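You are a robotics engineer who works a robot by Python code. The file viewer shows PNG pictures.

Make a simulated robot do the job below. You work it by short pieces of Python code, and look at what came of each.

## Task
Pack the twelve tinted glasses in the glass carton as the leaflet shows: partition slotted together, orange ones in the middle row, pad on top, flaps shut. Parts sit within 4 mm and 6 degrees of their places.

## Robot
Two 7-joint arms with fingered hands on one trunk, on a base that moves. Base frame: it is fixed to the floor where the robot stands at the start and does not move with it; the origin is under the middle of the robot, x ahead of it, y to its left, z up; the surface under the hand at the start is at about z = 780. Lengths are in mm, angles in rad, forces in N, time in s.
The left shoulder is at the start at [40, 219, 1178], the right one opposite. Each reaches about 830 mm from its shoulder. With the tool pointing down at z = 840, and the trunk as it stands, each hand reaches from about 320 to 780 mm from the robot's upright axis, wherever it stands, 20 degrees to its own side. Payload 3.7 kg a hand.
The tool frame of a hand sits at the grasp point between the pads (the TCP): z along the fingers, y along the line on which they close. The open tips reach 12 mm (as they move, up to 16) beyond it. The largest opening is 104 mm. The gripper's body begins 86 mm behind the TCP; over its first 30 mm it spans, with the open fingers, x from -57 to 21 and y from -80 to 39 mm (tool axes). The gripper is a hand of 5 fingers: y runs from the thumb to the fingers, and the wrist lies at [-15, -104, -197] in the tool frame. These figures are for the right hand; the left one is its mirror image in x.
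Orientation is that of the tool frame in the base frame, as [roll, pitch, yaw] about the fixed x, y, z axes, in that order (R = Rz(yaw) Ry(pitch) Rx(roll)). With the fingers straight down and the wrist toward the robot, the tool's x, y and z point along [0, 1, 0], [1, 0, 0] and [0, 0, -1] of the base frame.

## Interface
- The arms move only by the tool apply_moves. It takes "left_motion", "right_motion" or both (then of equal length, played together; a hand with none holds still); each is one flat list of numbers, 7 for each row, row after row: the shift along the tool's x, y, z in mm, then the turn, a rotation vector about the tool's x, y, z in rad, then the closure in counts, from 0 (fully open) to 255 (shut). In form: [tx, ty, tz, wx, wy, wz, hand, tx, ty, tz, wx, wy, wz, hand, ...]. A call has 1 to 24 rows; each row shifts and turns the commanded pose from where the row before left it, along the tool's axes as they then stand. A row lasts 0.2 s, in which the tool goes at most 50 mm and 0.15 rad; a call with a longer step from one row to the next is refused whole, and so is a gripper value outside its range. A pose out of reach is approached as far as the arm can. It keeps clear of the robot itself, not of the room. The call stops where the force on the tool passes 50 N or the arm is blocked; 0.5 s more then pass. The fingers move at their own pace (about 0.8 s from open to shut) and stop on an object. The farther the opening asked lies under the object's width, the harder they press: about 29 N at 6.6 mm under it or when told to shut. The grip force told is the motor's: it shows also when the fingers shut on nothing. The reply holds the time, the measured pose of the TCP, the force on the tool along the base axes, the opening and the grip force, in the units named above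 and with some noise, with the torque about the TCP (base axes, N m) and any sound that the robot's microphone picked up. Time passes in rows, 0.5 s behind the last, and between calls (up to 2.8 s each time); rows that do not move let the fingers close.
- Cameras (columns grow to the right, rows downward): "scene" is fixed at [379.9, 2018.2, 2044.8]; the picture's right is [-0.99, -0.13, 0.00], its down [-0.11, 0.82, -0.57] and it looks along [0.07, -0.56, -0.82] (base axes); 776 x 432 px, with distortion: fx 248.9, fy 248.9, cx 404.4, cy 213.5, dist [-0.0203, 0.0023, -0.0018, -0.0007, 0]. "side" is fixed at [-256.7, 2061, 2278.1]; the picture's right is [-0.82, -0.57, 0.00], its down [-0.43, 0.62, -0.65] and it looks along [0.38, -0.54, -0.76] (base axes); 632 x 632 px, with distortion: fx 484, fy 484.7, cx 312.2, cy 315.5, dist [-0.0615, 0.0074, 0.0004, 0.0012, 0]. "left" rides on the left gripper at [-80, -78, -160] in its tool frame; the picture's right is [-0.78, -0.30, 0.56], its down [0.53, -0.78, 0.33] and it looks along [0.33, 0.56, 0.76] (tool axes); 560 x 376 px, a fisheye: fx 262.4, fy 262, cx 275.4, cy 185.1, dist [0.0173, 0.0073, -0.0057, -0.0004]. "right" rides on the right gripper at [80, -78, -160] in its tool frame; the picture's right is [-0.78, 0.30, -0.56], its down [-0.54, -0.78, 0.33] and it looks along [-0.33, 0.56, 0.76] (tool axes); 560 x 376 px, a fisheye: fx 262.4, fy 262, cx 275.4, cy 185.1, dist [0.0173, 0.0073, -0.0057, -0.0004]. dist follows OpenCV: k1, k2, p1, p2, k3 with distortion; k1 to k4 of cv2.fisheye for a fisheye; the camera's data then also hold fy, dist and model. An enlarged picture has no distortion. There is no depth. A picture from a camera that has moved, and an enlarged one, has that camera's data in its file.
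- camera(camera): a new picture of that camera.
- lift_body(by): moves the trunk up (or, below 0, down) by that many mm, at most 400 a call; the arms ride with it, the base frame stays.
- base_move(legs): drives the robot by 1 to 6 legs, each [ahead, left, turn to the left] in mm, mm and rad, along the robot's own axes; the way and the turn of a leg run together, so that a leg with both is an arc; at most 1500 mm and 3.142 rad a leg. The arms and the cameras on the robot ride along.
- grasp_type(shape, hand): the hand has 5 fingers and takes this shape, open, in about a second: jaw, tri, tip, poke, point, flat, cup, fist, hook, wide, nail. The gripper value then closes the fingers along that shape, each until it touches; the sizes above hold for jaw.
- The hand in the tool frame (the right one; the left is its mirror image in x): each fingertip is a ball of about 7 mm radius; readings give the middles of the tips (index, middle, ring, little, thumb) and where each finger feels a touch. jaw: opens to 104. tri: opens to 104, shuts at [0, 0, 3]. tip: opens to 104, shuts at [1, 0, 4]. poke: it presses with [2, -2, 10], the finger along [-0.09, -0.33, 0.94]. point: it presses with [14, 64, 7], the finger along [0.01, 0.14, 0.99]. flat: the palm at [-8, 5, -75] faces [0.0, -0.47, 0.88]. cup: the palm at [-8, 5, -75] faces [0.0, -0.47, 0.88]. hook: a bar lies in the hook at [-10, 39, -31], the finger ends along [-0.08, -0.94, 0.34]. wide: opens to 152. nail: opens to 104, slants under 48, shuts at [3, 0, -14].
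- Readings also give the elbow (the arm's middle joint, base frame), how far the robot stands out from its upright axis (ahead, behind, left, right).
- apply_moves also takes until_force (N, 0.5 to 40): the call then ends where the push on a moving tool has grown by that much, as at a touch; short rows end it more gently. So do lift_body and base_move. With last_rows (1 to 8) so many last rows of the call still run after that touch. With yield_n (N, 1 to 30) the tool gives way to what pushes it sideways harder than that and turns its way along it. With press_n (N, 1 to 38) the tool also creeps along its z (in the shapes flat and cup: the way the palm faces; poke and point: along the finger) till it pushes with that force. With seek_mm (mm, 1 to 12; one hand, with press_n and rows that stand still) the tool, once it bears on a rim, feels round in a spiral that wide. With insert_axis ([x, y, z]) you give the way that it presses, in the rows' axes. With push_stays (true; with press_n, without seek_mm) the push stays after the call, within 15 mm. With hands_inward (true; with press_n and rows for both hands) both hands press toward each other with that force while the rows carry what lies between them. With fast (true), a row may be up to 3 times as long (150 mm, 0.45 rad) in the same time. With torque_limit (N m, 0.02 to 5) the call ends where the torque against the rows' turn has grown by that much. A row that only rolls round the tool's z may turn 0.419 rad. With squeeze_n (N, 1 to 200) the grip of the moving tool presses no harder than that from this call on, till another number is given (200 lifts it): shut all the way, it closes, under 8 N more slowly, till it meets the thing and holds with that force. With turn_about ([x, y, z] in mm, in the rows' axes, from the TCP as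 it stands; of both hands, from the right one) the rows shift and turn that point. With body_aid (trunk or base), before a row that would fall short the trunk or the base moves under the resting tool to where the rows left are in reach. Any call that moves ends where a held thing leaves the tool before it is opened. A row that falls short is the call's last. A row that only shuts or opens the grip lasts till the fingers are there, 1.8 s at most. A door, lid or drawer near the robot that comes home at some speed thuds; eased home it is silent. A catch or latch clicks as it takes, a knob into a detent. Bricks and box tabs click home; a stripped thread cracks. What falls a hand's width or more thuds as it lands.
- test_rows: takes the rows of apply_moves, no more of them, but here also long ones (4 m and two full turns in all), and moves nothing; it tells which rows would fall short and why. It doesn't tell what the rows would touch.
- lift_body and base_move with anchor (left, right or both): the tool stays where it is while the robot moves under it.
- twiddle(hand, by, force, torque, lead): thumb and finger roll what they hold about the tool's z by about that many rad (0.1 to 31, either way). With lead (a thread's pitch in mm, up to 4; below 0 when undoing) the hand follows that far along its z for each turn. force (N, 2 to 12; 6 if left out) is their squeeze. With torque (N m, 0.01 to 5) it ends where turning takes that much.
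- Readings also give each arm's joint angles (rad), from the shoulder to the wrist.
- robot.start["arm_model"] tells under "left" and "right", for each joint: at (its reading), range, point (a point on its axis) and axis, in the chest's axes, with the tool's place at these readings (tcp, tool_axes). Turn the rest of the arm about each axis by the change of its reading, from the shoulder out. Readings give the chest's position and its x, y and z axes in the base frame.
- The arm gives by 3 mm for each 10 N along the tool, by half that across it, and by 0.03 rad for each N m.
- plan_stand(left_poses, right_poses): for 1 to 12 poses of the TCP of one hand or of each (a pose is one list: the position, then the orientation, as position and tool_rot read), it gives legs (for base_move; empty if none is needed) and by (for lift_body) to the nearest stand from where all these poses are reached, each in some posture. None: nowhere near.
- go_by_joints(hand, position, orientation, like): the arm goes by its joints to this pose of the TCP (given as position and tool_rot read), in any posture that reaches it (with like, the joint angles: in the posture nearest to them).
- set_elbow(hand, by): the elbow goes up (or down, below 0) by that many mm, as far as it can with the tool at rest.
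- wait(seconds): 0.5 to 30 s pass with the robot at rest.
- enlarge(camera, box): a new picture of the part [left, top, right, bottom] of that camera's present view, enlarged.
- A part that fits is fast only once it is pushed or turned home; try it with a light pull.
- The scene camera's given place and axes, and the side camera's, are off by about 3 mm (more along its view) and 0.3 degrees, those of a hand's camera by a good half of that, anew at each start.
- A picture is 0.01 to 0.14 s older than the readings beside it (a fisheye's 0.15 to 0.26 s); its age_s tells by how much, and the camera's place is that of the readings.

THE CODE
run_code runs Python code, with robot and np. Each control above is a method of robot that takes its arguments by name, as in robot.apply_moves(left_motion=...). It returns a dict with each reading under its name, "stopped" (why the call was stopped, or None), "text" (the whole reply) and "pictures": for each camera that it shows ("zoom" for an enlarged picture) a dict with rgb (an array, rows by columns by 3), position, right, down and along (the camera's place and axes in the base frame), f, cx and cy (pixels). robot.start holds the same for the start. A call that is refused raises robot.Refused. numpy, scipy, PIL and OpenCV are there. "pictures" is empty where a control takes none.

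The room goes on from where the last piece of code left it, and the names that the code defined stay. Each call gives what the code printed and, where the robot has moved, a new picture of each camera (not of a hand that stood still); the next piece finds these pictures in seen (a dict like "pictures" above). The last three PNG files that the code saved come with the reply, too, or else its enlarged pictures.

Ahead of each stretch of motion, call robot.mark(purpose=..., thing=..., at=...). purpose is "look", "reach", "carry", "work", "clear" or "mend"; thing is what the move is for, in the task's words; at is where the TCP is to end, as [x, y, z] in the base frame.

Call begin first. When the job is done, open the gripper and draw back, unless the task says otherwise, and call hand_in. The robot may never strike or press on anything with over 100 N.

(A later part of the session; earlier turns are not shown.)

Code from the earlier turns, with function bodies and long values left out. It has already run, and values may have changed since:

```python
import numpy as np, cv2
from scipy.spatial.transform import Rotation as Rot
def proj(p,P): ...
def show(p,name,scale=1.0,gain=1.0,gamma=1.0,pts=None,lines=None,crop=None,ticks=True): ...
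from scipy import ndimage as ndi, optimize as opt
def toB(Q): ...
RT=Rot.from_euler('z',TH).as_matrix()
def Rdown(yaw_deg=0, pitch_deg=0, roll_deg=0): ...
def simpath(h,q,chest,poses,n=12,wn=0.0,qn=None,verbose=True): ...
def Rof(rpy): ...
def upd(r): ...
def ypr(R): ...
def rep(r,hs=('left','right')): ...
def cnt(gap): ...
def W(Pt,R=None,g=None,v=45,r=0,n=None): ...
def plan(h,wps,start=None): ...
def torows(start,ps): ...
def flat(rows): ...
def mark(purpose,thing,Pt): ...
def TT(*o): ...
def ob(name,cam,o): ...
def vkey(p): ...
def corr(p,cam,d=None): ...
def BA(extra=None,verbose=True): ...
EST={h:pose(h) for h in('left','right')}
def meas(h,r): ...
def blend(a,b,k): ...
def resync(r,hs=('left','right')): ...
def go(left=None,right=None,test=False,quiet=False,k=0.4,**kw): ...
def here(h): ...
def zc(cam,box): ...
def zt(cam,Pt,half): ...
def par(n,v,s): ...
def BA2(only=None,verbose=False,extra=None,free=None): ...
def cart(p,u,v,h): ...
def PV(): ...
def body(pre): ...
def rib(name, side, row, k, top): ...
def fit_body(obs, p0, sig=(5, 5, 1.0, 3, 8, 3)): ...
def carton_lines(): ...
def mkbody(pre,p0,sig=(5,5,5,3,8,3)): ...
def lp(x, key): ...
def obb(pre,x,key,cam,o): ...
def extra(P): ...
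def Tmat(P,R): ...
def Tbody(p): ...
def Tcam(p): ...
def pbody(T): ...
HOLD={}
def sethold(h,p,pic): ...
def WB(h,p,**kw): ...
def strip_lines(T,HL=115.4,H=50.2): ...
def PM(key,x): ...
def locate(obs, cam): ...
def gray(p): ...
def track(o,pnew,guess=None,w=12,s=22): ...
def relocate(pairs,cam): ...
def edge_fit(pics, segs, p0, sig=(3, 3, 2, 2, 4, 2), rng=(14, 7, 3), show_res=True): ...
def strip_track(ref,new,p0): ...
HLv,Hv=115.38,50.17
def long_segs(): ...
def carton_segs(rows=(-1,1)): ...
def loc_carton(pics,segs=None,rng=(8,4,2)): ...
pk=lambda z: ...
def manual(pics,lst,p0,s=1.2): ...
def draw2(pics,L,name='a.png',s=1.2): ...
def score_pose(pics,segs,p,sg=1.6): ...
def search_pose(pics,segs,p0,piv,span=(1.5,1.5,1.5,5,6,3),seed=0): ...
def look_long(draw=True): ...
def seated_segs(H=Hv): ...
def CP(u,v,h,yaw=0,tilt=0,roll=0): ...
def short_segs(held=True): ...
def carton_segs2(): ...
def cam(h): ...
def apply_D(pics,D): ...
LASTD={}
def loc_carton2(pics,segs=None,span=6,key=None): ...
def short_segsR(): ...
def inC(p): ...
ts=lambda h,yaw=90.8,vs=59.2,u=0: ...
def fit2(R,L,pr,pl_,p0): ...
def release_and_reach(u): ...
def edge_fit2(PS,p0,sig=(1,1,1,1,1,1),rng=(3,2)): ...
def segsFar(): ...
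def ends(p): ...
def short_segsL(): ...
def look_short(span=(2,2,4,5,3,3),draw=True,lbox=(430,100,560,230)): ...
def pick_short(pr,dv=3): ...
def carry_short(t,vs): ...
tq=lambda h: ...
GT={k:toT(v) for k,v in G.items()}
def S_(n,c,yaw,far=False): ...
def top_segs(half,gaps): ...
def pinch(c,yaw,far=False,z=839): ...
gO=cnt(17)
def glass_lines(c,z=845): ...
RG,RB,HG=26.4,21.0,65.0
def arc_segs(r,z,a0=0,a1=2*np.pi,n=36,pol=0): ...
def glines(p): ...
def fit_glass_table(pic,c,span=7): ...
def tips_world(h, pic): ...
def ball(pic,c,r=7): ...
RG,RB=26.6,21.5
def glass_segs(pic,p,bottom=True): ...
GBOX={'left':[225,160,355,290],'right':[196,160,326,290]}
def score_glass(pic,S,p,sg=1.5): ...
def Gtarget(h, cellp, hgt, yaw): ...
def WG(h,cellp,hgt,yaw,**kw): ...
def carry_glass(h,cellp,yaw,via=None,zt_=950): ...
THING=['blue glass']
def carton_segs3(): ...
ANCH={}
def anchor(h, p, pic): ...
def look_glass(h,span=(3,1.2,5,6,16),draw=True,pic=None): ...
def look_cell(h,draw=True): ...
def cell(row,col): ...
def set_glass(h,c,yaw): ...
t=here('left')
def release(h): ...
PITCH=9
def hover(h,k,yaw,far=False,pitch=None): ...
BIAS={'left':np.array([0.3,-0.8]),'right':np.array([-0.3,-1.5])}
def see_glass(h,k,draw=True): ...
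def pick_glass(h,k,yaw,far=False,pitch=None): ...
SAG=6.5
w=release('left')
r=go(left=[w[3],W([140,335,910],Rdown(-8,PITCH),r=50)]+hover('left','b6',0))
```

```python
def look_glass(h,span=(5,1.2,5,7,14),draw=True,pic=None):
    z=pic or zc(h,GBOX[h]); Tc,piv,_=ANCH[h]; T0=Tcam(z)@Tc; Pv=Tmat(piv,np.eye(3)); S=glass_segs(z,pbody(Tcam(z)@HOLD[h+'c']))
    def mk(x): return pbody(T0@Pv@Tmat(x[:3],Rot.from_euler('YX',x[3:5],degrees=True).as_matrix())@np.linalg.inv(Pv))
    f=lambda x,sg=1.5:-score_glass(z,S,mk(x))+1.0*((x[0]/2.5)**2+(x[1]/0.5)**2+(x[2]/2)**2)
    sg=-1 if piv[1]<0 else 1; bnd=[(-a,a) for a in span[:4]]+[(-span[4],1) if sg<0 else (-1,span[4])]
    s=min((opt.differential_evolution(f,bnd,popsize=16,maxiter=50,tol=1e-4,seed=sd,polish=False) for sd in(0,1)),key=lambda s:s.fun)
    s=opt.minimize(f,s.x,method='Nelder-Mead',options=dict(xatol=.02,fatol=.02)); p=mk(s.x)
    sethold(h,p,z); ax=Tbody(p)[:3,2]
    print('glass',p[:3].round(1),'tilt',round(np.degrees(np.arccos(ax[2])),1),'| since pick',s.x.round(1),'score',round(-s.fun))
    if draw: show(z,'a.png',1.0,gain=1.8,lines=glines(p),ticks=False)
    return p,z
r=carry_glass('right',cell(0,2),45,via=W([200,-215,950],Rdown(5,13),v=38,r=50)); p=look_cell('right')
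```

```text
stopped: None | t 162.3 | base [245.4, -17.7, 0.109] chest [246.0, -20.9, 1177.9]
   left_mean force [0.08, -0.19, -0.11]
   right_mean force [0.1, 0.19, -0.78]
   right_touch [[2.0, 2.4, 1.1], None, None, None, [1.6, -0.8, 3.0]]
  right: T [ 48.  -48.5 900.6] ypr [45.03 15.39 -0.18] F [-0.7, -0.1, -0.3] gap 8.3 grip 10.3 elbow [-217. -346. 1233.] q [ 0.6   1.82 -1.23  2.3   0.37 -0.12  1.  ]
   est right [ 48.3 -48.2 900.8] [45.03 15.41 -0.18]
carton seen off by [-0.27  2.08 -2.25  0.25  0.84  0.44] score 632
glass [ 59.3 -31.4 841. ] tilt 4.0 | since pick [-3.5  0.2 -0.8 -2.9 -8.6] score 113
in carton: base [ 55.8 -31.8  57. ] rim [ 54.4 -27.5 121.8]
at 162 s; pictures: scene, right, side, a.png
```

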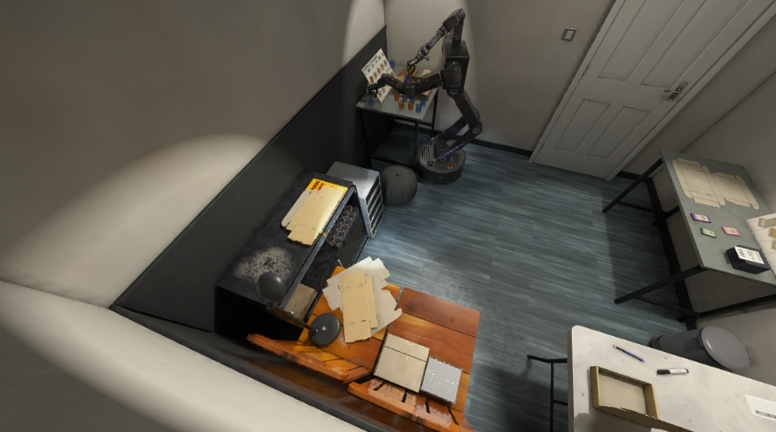

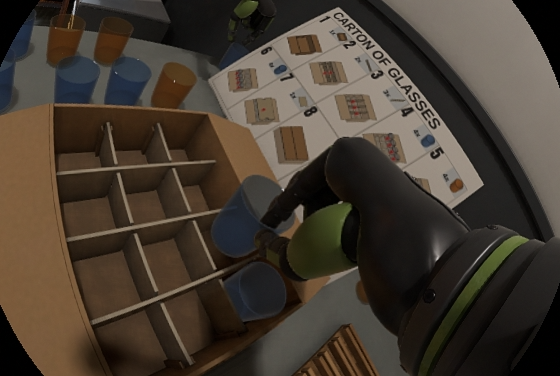

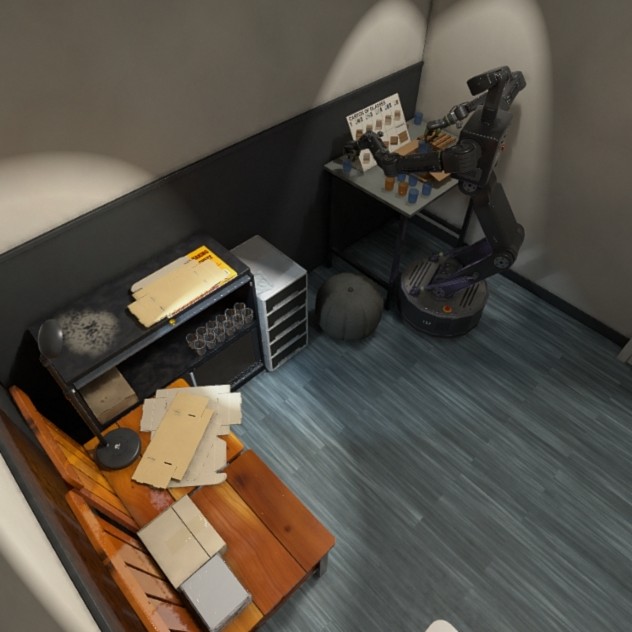

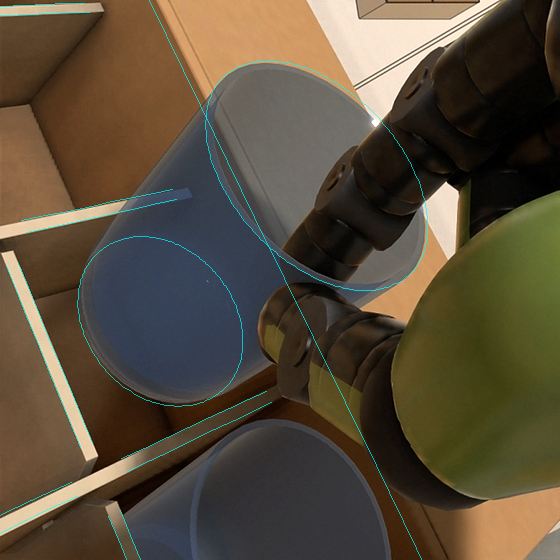

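```python
def set_glass(h,c,yaw):
    r=go(**{h:[WG(h,c,44,yaw,n=3),WG(h,c,8,yaw,v=5),WG(h,c,-5,yaw,v=2.2),WG(h,c,-5,yaw,n=1)]},until_force=2.2)
    return r
r=set_glass('right',cell(0,2),45)
show(zc('right',GBOX['right']),'a.png',1.0,gain=1.8,ticks=False)
```

```text
stopped: stopped in row 15 (right hand): the force on the tool changed by as much as was asked; the commanded pose now lies on the row's line, as far along as the tool got | t 165.8 | base [245.4, -17.7, 0.109] chest [245.9, -21.1, 1177.8]
   right_touch [[2.5, 2.3, 2.6], None, None, None, [2.2, -1.7, 2.1]]
  right: T [ 55.1 -50.7 846. ] ypr [44.49 17.37  3.18] F [-1.6, -1.1, -0.3] gap 7.9 grip 10.3 elbow [-213. -351. 1176.] q [ 1.29  1.7  -2.    2.14  0.17 -0.04  1.09]
   est right [ 55.1 -50.7 846. ] [44.49 17.37  3.18]
at 166 s; pictures: scene, right, side, a.png
```

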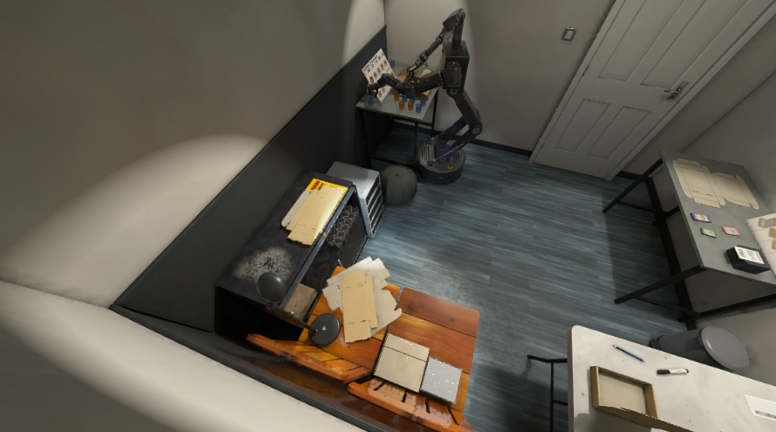

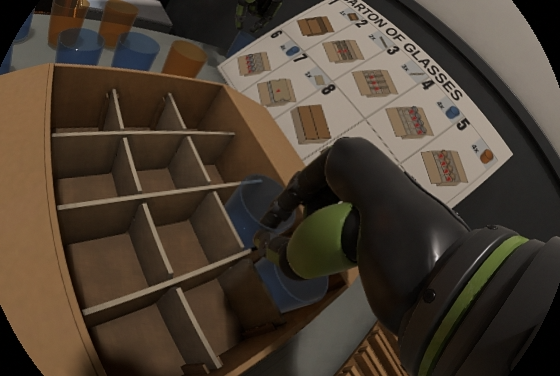

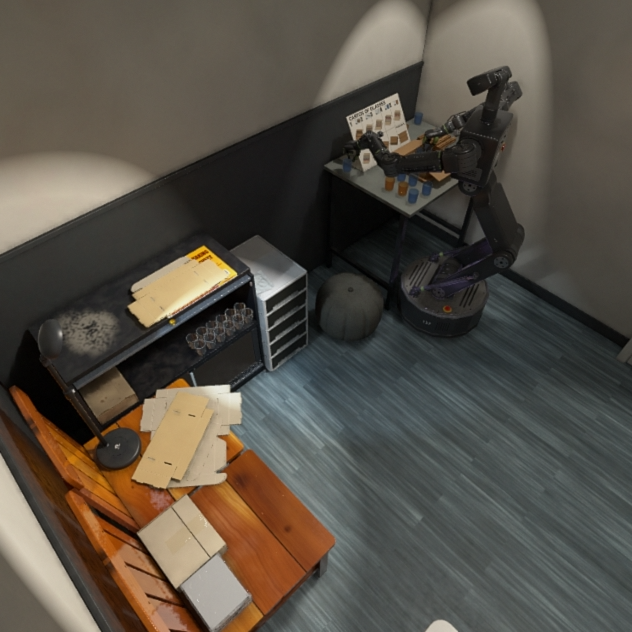

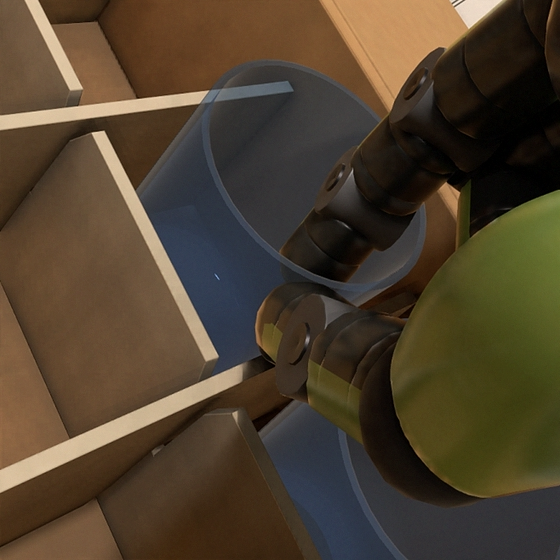

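```python
print(Gtarget('right',cell(0,2),0,45)[0].round(1), (np.linalg.inv(Tbody(CP(0,0,0)))@Tmat(*EST['right'])@HOLD['right'])[:3,3].round(1))
def seated(h,draw=True):
    raw=zc(h,GBOX[h]); boxes=[[300,120,470,290],[260,220,420,376]] if h=='left' else [[81,120,251,290],[131,220,291,376]]
    R=loc_carton2([raw]+[zc(h,b) for b in boxes],carton_segs3(),span=5,key=h); z=R[0]
    T=Tcam(z)@HOLD[h+'c']; Tc=np.linalg.inv(Tbody(CP(0,0,0)))@T; print('in carton: base',Tc[:3,3].round(1),'rim',(Tc@np.array([0,0,HG,1]))[:3].round(1))
    if draw: show(z,'a.png',1.0,gain=1.8,lines=glines(pbody(T))+carton_lines()[:1]+[toB(np.array([cart(PV(),*a),cart(PV(),*b)])) for a,b,_ in carton_segs3()[4:]],ticks=False)
seated('right')
```

```text
[ 52.6 -49.  842.8] [ 61.5 -30.4   3.2]
carton seen off by [0.29 1.97 0.24 0.23 0.5  0.36] score 459
in carton: base [ 60.8 -29.9   2.8] rim [ 60.9 -29.9  67.8]
at 166 s; pictures: a.png
```

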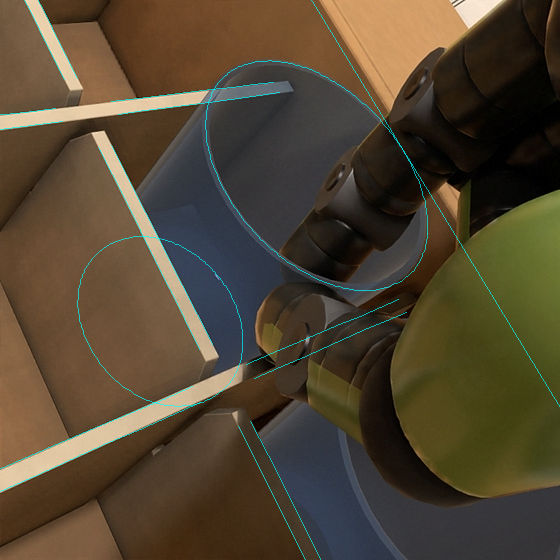

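```python
t=here('right')+[-2.2,1.3,0]
r=go(right=[W(t,n=1),W(t-[0,0,6.5],v=1.6),W(t-[0,0,6.5],n=1)],until_force=2.5); seated('right')
```

```text
stopped: stopped in row 6 (right hand): the force on the tool changed by as much as was asked; the commanded pose now lies on the row's line, as far along as the tool got | t 167.6 | base [245.4, -17.7, 0.109] chest [245.8, -20.9, 1177.9]
   right_touch [[1.8, 1.3, 1.8], None, None, None, [2.1, -1.4, 3.3]]
  right: T [ 50.7 -48.4 842.1] ypr [44.49 17.37  3.18] F [-0.2, -0.5, 1.8] gap 7.9 grip 9.5 elbow [-213. -346. 1172.] q [ 1.4   1.7  -2.11  2.14  0.13 -0.04  1.11]
   est right [ 50.7 -48.4 842.1] [44.49 17.37  3.18]
carton seen off by [ 0.48 -0.34 -1.06  0.11  0.36  0.17] score 449
in carton: base [ 58.2 -26.7   0.3] rim [ 58.3 -26.8  65.3]
at 168 s; pictures: scene, right, side, a.png
```

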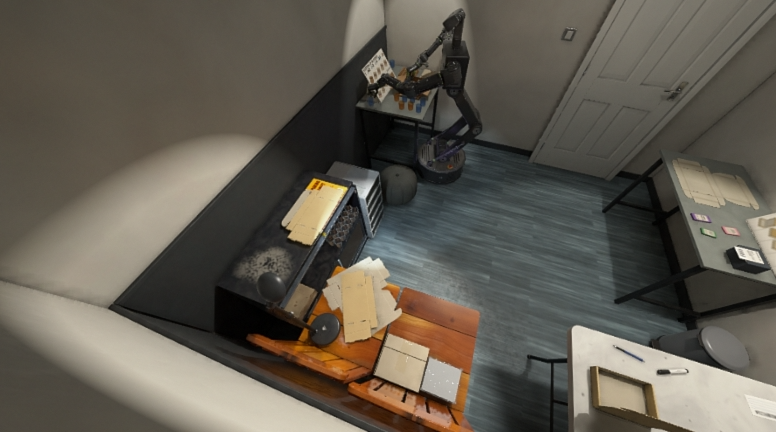

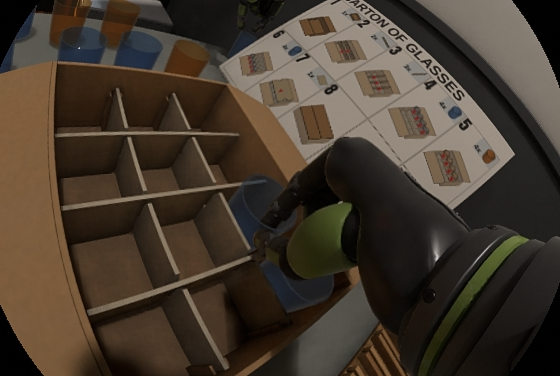

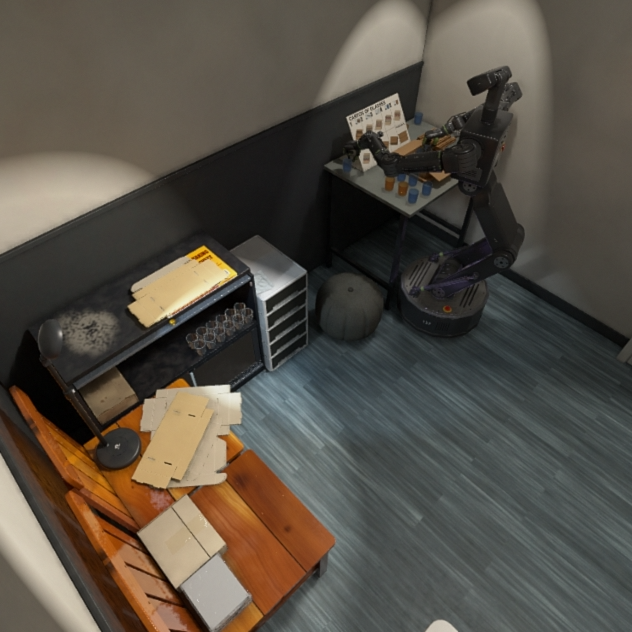

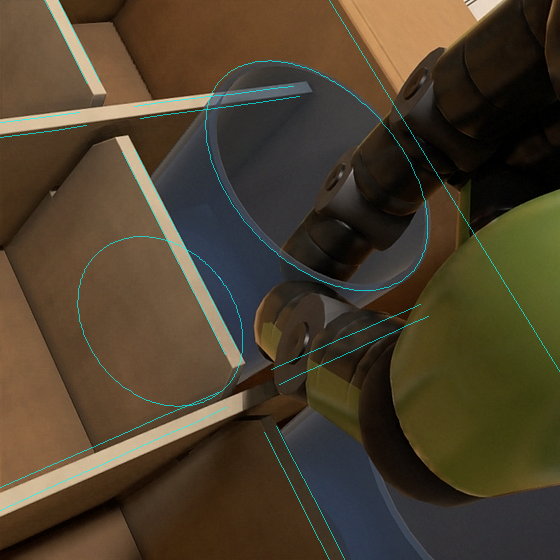

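```python
def survey(h,cells,boxes=None,name='a.png'):
    ref=robot.camera(camera=h)['pictures'][h]; c=proj(ref,toB(np.array([cart(PV(),u,v,60) for u in(-87,87) for v in(-117,117)])))
    x0,y0=np.maximum(c.min(0)-8,0); x1,y1=np.minimum(c.max(0)+8,[560,376])
    boxes=boxes or ([[x0,y0,x1,(y0+y1)/2+15],[x0,(y0+y1)/2-15,x1,y1]] if y1-y0>x1-x0 else [[x0,y0,(x0+x1)/2+15,y1],[(x0+x1)/2-15,y0,x1,y1]])
    R=loc_carton2([zc(h,b) for b in boxes],carton_segs3(),span=5,key=h); Ls=[]
    for n,p0,S in [('Lfar',CP(29.4,0,0),top_segs(113,[58.7,0,-58.7])),('Lnear',CP(-29.4,0,0),top_segs(113,[58.7,0,-58.7]))]+[(f'S{v}',CP(0,v,0,90.7),top_segs(80,[29.4,-29.4])) for v in(59,0,-58)]:
        try: print(n,inC(edge_fit(R,S,p0,sig=(1.5,1.5,.3,1.5,.2,.2),rng=(5,3,2),show_res=False))[[0,1,3]].round(1),end='; ')
        except Exception as e: print(n,'?',end='; ')
    print()
    for rc in cells:
        c=cell(*rc); p0=np.array([*c,0,0,0.]); S=arc_segs(RG,HG-.3)+arc_segs(RG-1.8,HG-.3)
        uv=[proj(x,toB(c+[0,0,65]))[0] for x in R]; z=R[int(np.argmin([np.abs(q-280).max() for q in uv]))]
        s=opt.differential_evolution(lambda x:-score_glass(z,S,p0+np.array([*x,0,0,0,0]),1.0),[(-6,6)]*2,popsize=15,maxiter=25,seed=0,polish=False)
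        nom=cart(PV(),(1-rc[0])*58.7,(1.5-rc[1])*58.75,0); print(rc,(c[:2]+s.x-nom[:2]).round(1),round(-s.fun),end='; '); Ls+=glines(p0+np.array([*s.x,0,0,0,0]))[:1]
    print(); draw2(R,Ls+carton_lines()[:1],name,s=1.0)
w=release('right'); t=here('right')
r=go(right=w[:3]+[W(t+[0,0,75],v=25),W(t+[0,0,75],n=2)])
survey('right',[(0,2),(0,3)])
```

```text
stopped: None | t 170.3 | base [245.4, -17.7, 0.109] chest [246.0, -21.0, 1177.9]
   left_mean force [0.11, -0.33, -0.26]
   right_mean force [0.09, -0.05, 0.13]
  right: T [ 52.3 -48.2 918.7] ypr [44.49 17.37  3.18] F [0.1, 0.6, 0.9] gap 17.3 grip 0.0 elbow [-218. -342. 1248.] q [ 0.51  1.86 -1.12  2.27  0.44 -0.02  1.01]
   est right [ 51.4 -48.3 917.7] [44.49 17.37  3.18]
carton seen off by [ 1.35  0.88 -3.94  0.27 -0.06  0.54] score 793
Lfar [29.4  0.   0. ]; Lnear [-29.4  -0.    0. ]; S59 [ 0.  58.5 90. ]; S0 [ 0.  -0.  90.1]; S-58 [ -0.  -60.2  89.6]; 
(0, 2) [ 1.7 -0.1] 64; (0, 3) [-0.9  0.2] 63;
at 170 s; pictures: scene, right, side, a.png
```

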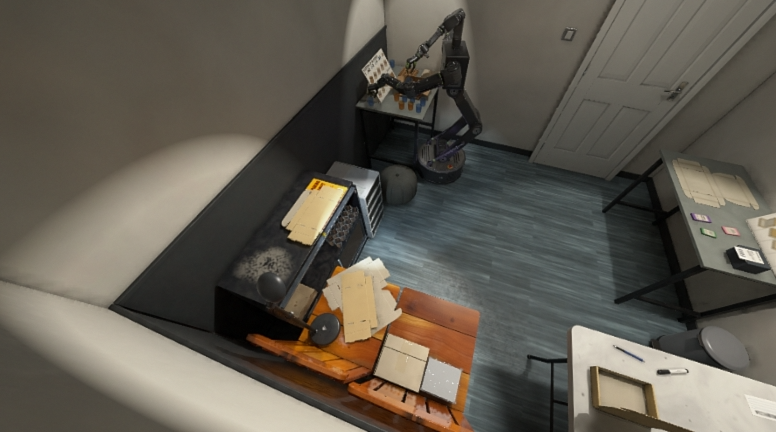

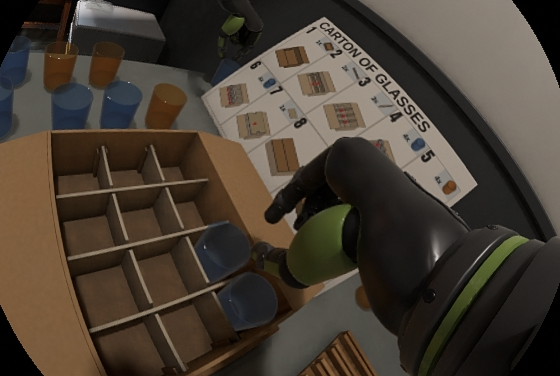

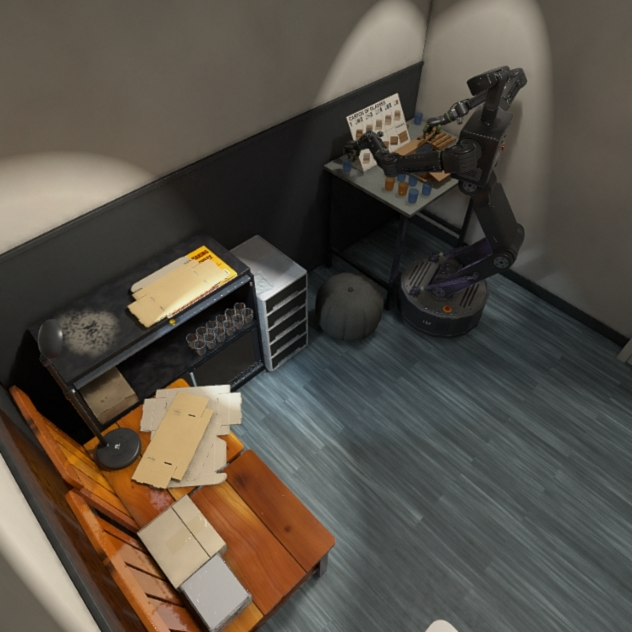

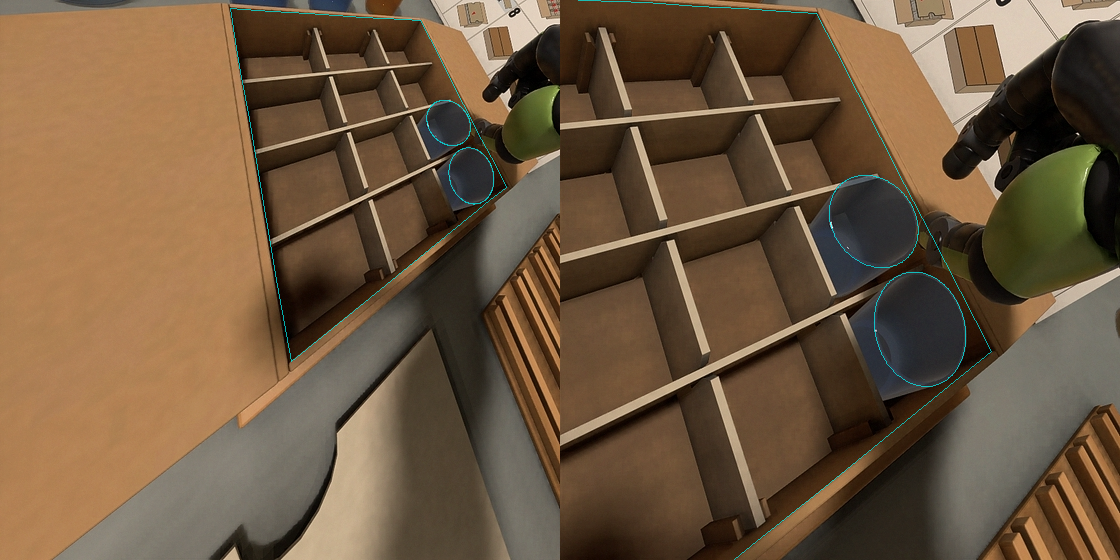

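```python
SV=[58.6,0.0,-59.6]
def carton_segs3():
    S=carton_segs2()
    for v in SV:
        for u0,u1 in[(-82,-36),(-23,23),(36,82)]: S+=[((u0,v-1.5,Hv),(u1,v-1.5,Hv),1),((u0,v+1.5,Hv),(u1,v+1.5,Hv),-1)]
    return S
def cell(row,col): return cart(PV(),(1-row)*58.6,[88.2,29.3,-29.6,-88.6][col],0)
GT['b8'][:2]+=[2.5,0]; GT['o4'][:2]+=[2.5,0]
mark('reach','blue glass',pinch(GT['b8'],-42))
wr=[W([200,-235,925],Rdown(0,12),r=50)]+hover('right','b8',-42)
t=go(right=wr,test=True)
if 'every row is in reach' in t['text']:
    r=go(right=wr); see_glass('right','b8')
    if pick_glass('left','b6',0):
        r=carry_glass('left',cell(0,0),10,via=W([165,320,950],Rdown(3,13),v=38,r=50)); p=look_cell('left')
```

```text
16 rows; every row is in reach
right fingertips at the last pose, as now bent (base frame): [[848.0, -665.0, 863.0], [825.0, -649.0, 911.0], [809.0, -656.0, 918.0], [798.0, -662.0, 925.0], [829.0, -641.0, 859.0]]
stopped: None | t 174.2 | base [245.4, -17.7, 0.109] chest [246.8, -20.9, 1178.3]
   left_mean force [-0.05, 0.11, -0.12]
   right_mean force [0.0, -0.17, -0.17]
  right: T [ 321.9 -346.3  865.3] ypr [-42.1    8.63  -0.06] F [-0.8, -0.7, -0.5] gap 17.3 grip 0.1 elbow [ -85. -260. 1067.] q [ 0.75  1.06 -0.62  0.97  0.52 -1.    0.98]
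   est right [ 321.4 -346.   865.7] [-4.204e+01  8.850e+00 -2.000e-02]
n per pic [222] inl 147
b8 seen [ 342.8 -365.1  780.9] was [ 339.6 -362.5] use [ 341.5 -364.3]
touch [[-2.1, 0.7, 2.6], None, None, None, [-0.8, -2.2, 1.6]] gap 6.2 grip 10.4
at pinch [-0.2 -4.5] 104
stopped: None | t 181.7 | base [245.4, -17.7, 0.109] chest [246.6, -21.2, 1177.7]
   left_mean force [0.32, -0.05, -0.76]
   left_touch [[-2.7, 1.6, 1.9], None, None, None, [-1.7, -1.0, 3.1]]
   right_mean force [-0.48, -0.68, -0.37]
  left: T [ 35.8  88.3 901.3] ypr [ 9.79 15.39 -0.18] F [0.1, -0.4, -1.2] gap 4.3 grip 10.5 elbow [-124.  370. 1050.] q [ 1.13 -0.24 -1.64  1.69  0.24 -1.79  1.64]
   est left [ 36.3  88.  900.9] [ 9.92 15.42 -0.08]
carton seen off by [-0.18 -0.98  0.37  0.03 -0.5  -0.26] score 456
glass [ 58.6  87.  840. ] tilt 2.7 | since pick [ 3.4 -0.2 -0.3  1.9 -7.6] score 112
in carton: base [55.8 86.6 56. ] rim [ 58.   84.5 120.9]
at 182 s; pictures: scene, right, left, side, b.png, a.png
```

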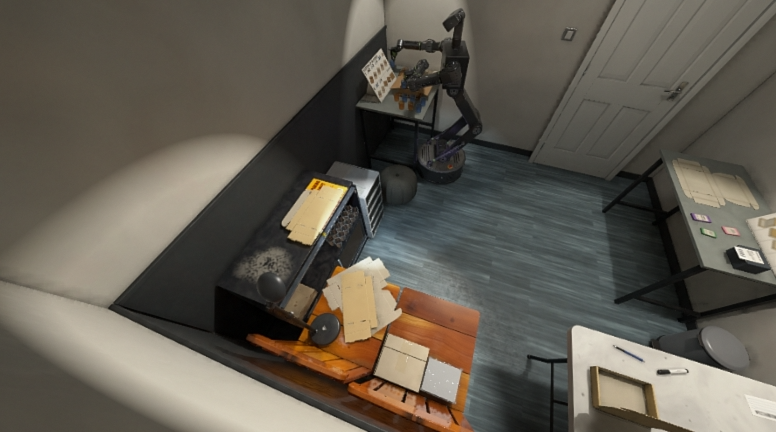

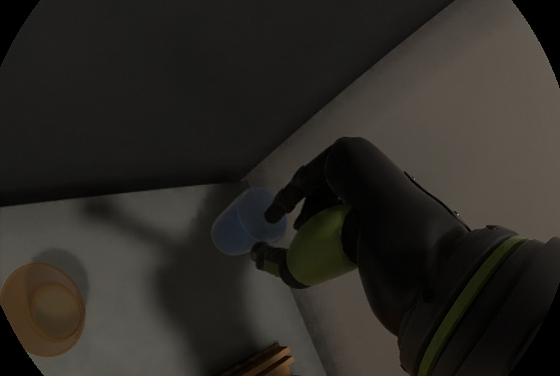

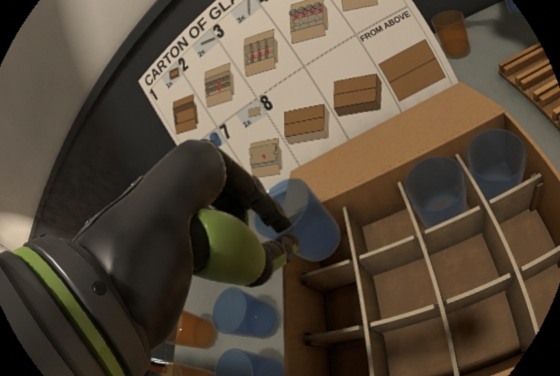

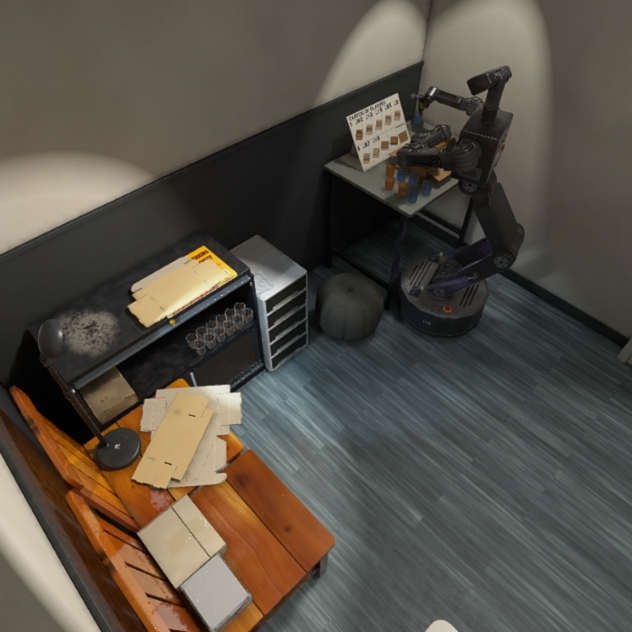

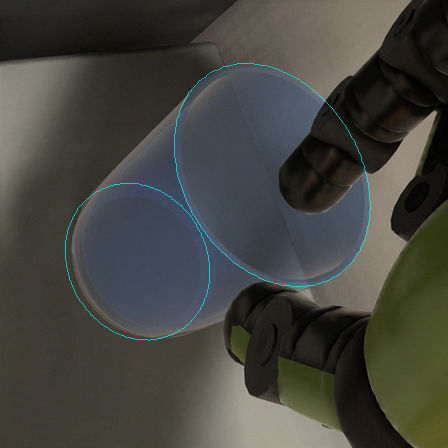

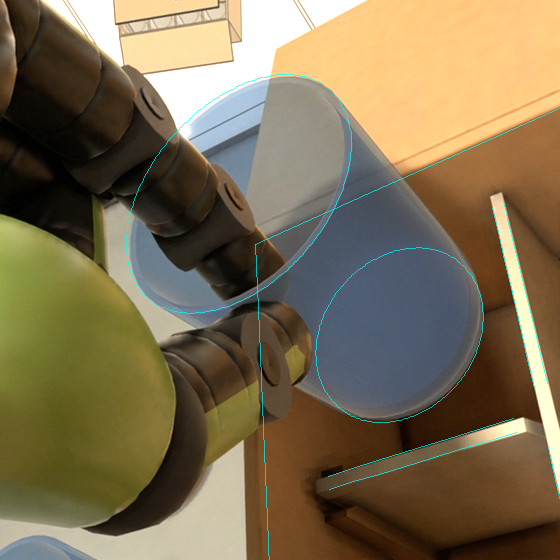

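```python
def seated(h,draw=True):
    raw=zc(h,GBOX[h]); boxes=[[300,120,470,290],[260,220,420,376]] if h=='left' else [[81,120,251,290],[131,220,291,376]]
    R=loc_carton2([raw]+[zc(h,b) for b in boxes],carton_segs3(),span=5,key=h); z=R[0]
    T=Tcam(z)@HOLD[h+'c']; Tc=np.linalg.inv(Tbody(CP(0,0,0)))@T; print('in carton: base',Tc[:3,3].round(1),'rim',(Tc@np.array([0,0,HG,1]))[:3].round(1))
    if draw: show(z,'a.png',0.8,gain=1.8,lines=glines(pbody(T))[:1]+carton_lines()[:1]+[toB(np.array([cart(PV(),*a),cart(PV(),*b)])) for a,b,_ in carton_segs3()[4:]],ticks=False)
    return Tc[:3,3]
r=set_glass('left',cell(0,0),10); b=seated('left')
```

```text
stopped: stopped in row 16 (left hand): the force on the tool changed by as much as was asked; the commanded pose now lies on the row's line, as far along as the tool got | t 185.3 | base [245.4, -17.7, 0.109] chest [246.4, -21.2, 1177.6]
   left_touch [[-1.7, 1.7, 2.2], None, None, None, [-3.1, -2.4, 3.8]]
  left: T [ 37.2  92.2 846.3] ypr [10.26 17.1  -2.16] F [0.1, -0.3, 0.3] gap 3.3 grip 10.0 elbow [-169.  377.  976.] q [ 0.87 -0.18 -1.6   1.64 -0.07 -1.69  1.53]
   est left [ 37.2  92.2 846.3] [10.26 17.1  -2.16]
carton seen off by [ 2.34 -1.    0.03 -0.23 -1.03  0.04] score 375
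in carton: base [57.9 89.6  2.6] rim [58.4 89.7 67.6]
at 185 s; pictures: scene, left, side, a.png
```

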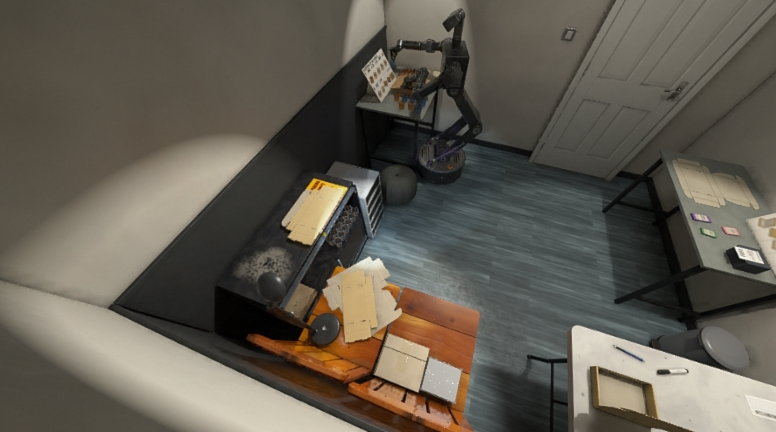

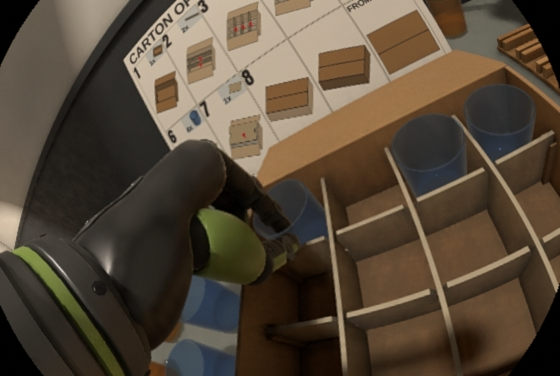

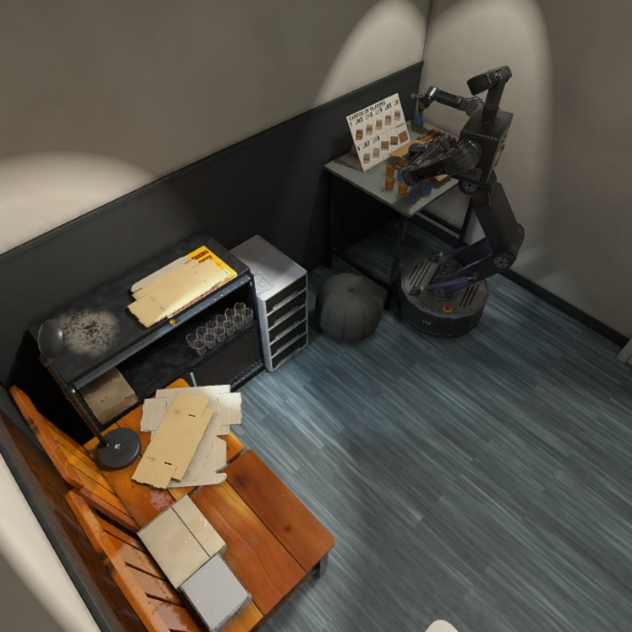

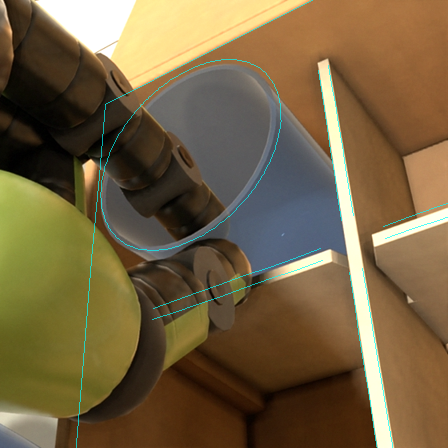

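```python
w=release('left'); go(left=w[:3],quiet=True); mark('reach','orange glass',pinch(GT['o3'],-25))
r=go(left=[w[3]]+hover('left','o3',-25)); see_glass('left','o3',False)
if pick_glass('right','b8',-42):
    r=carry_glass('right',cell(0,1),45,via=W([195,-225,950],Rdown(0,13),v=38,r=50)); p=look_cell('right')
```

```text
stopped: None | t 189.1 | base [245.4, -17.7, 0.109] chest [247.0, -20.9, 1177.5]
   left_mean force [0.2, -0.11, -0.26]
   right_mean force [0.2, -0.26, 0.22]
  left: T [ 61.  217.4 863.5] ypr [-24.89   9.14   0.17] F [0.0, -0.4, 0.1] gap 17.3 grip 0.1 elbow [-191.  550. 1032.] q [ 1.06  0.37 -1.45  1.88  0.51 -1.06  0.87]
   est left [ 60.2 217.1 865. ] [-24.96   9.06   0.07]
n per pic [235] inl 142
o3 seen [ 83.1 206.1 781.2] was [ 82.4 206.4] use [ 82.5 206.7]
touch [[0.9, 1.3, 2.2], None, None, None, [0.9, -1.9, 1.0]] gap 9.2 grip 10.5
at pinch [-2.   2.6] 106
stopped: None | t 198.4 | base [245.4, -17.7, 0.109] chest [244.8, -20.4, 1176.0]
   left_mean force [0.41, -0.2, -0.06]
   right_mean force [0.0, -0.02, -0.56]
   right_touch [[2.0, 1.5, 2.2], None, None, None, [1.9, -2.4, 3.4]]
  right: T [ 46.7  13.2 900.7] ypr [45.02 15.27 -0.36] F [0.3, -0.4, -1.1] gap 7.8 grip 10.3 elbow [-182. -338. 1184.] q [ 0.35  1.64 -0.88  2.38  0.4  -0.41  0.99]
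   est right [ 46.7  13.5 900.8] [45.01 15.27 -0.16]
carton seen off by [ 0.91  1.03 -3.09  0.33  0.81  0.69] score 522
glass [ 60.4  30.5 844.4] tilt 2.1 | since pick [-1.7  0.5  0.5 -0.8 -7.5] score 114
in carton: base [57.3 30.1 60.4] rim [ 56.3  32.3 125.4]
at 198 s; pictures: scene, right, left, side, a.png
```

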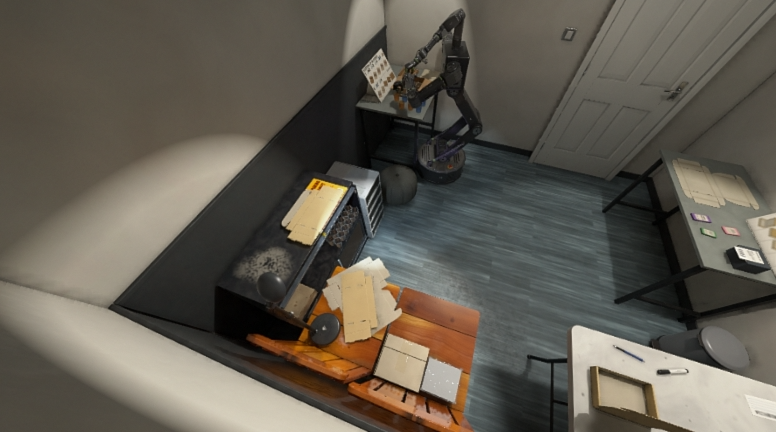

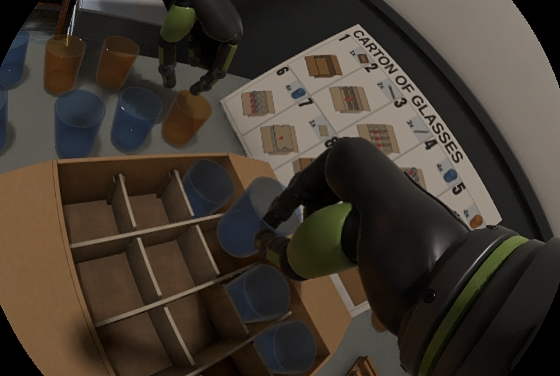

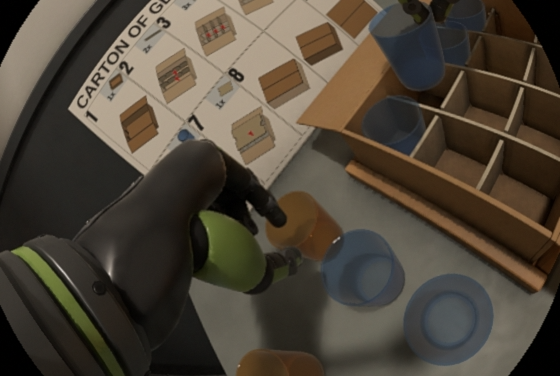

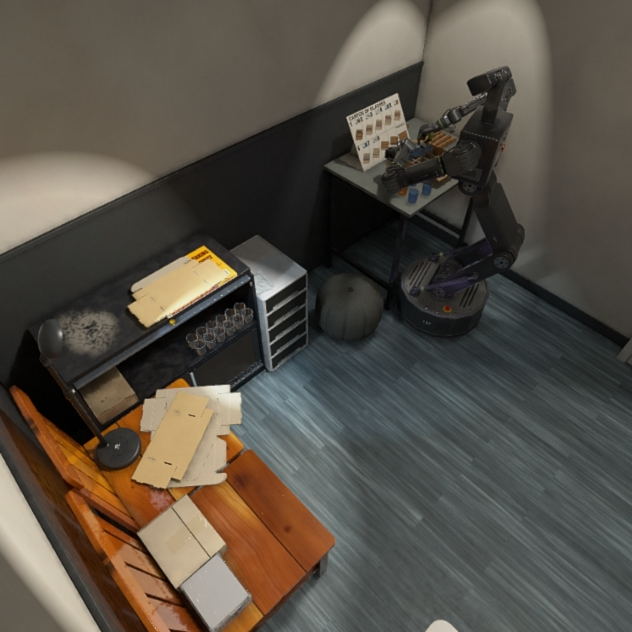

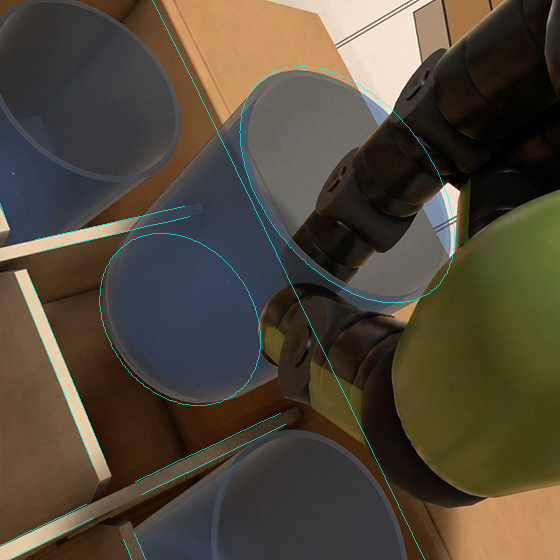

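```python
def loc_carton2(pics,segs=None,span=6,key=None):
    segs=segs or carton_segs2(); pc=np.array(CP(0,0,0))
    s=opt.differential_evolution(lambda x:-score_pose(pics,segs,pc+np.array([*x,0,0]),2.5),[(-span,span),(-span,span),(-2.5,2.5),(-1,1)],popsize=10,maxiter=25,tol=1e-3,seed=1,polish=False)
    q=edge_fit(pics,segs,pc+np.array([*s.x,0,0]),sig=(2,2,.4,.4,.012,.012),rng=(4,2.5,2),show_res=False)
    print('carton seen off by',(q-pc).round(2),'score',round(-s.fun)); LASTD[key]=q-pc
    return apply_D(pics,Tbody(pc)@np.linalg.inv(Tbody(q)))
p=look_cell('right',False)
r=set_glass('right',cell(0,1),45); b=seated('right')
```

```text
carton seen off by [ 0.4   0.28 -1.65  0.09 -0.01  0.01] score 522
glass [ 60.9  30.8 842.5] tilt 1.2 | since pick [-1.8  0.3  0.6 -0.3 -7.8] score 114
in carton: base [57.7 30.4 58.5] rim [ 58.3  31.7 123.5]
stopped: stopped in row 16 (right hand): the force on the tool changed by as much as was asked; the commanded pose now lies on the row's line, as far along as the tool got | t 202.2 | base [245.4, -17.7, 0.109] chest [244.7, -20.3, 1176.0]
   right_touch [[1.9, 1.5, 2.3], None, None, None, [2.2, -1.2, 2.5]]
  right: T [ 46.   12.7 842. ] ypr [44.85 16.08  0.48] F [-0.7, 0.0, 0.3] gap 7.7 grip 10.1 elbow [-168. -336. 1148.] q [ 0.29  1.52 -0.99  2.26  0.02 -0.35  1.23]
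   est right [ 46.   12.7 842. ] [44.85 16.08  0.48]
carton seen off by [ 0.16 -0.18 -1.2  -0.52 -0.   -0.01] score 427
in carton: base [57.4 30.2  0.8] rim [57.6 30.2 65.8]
at 202 s; pictures: scene, right, side, a.png
```

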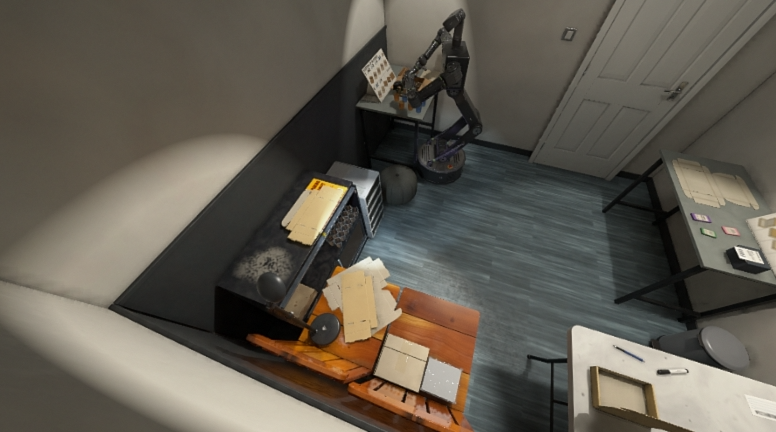

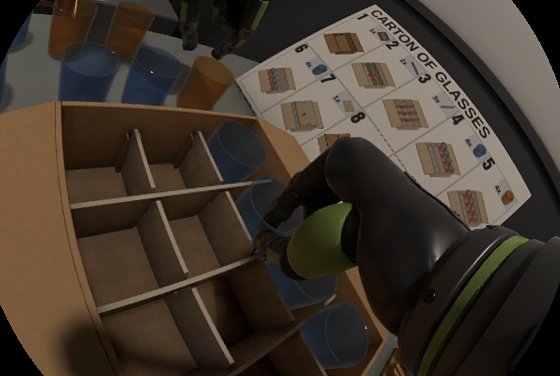

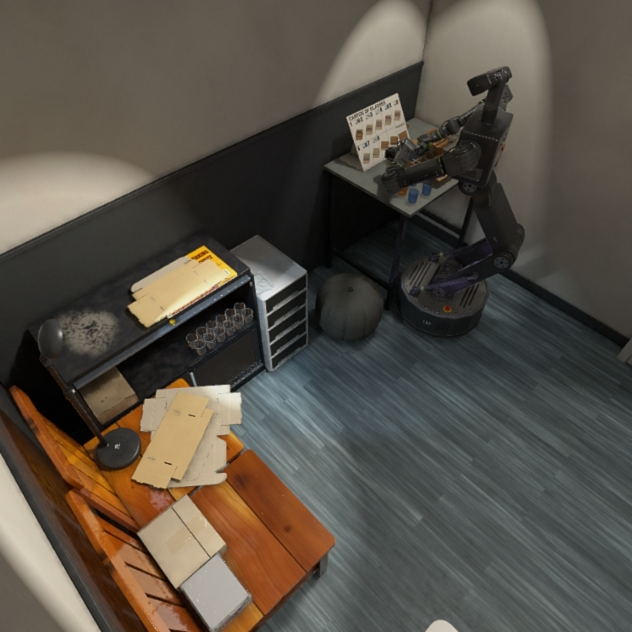

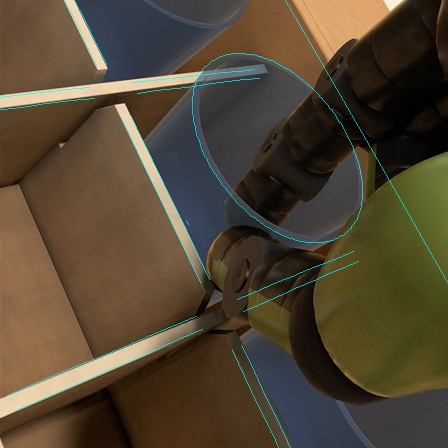

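```python
import inspect
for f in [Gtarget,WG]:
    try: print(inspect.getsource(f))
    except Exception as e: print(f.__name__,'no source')
from PIL import Image
ims=[]
for c in ['scene','side','left','right']:
    p=robot.camera(camera=c)['pictures'][c]; ims.append(p['rgb'])
Image.fromarray(ims[1]).save('a.png')
Image.fromarray(np.vstack([ims[2],ims[3]])).resize((840,1128)).save('b.png')
print(here('left'),here('right'))
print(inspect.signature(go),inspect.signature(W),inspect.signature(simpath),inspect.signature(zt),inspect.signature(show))
```

```text
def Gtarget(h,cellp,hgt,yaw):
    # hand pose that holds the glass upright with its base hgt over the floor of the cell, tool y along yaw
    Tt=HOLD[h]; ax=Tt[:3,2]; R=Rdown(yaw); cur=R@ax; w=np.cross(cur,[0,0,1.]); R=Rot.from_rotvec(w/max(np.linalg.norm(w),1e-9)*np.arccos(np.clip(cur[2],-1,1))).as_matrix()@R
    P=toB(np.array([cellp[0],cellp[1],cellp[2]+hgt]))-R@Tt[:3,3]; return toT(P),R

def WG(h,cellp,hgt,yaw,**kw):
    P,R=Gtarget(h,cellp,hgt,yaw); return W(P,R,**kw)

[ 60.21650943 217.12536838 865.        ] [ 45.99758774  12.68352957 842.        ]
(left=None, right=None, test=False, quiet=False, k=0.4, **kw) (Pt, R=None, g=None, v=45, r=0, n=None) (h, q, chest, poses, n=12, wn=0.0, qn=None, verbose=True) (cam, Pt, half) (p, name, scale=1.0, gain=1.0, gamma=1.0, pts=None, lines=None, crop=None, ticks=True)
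at 202 s; pictures: a.png, b.png
```

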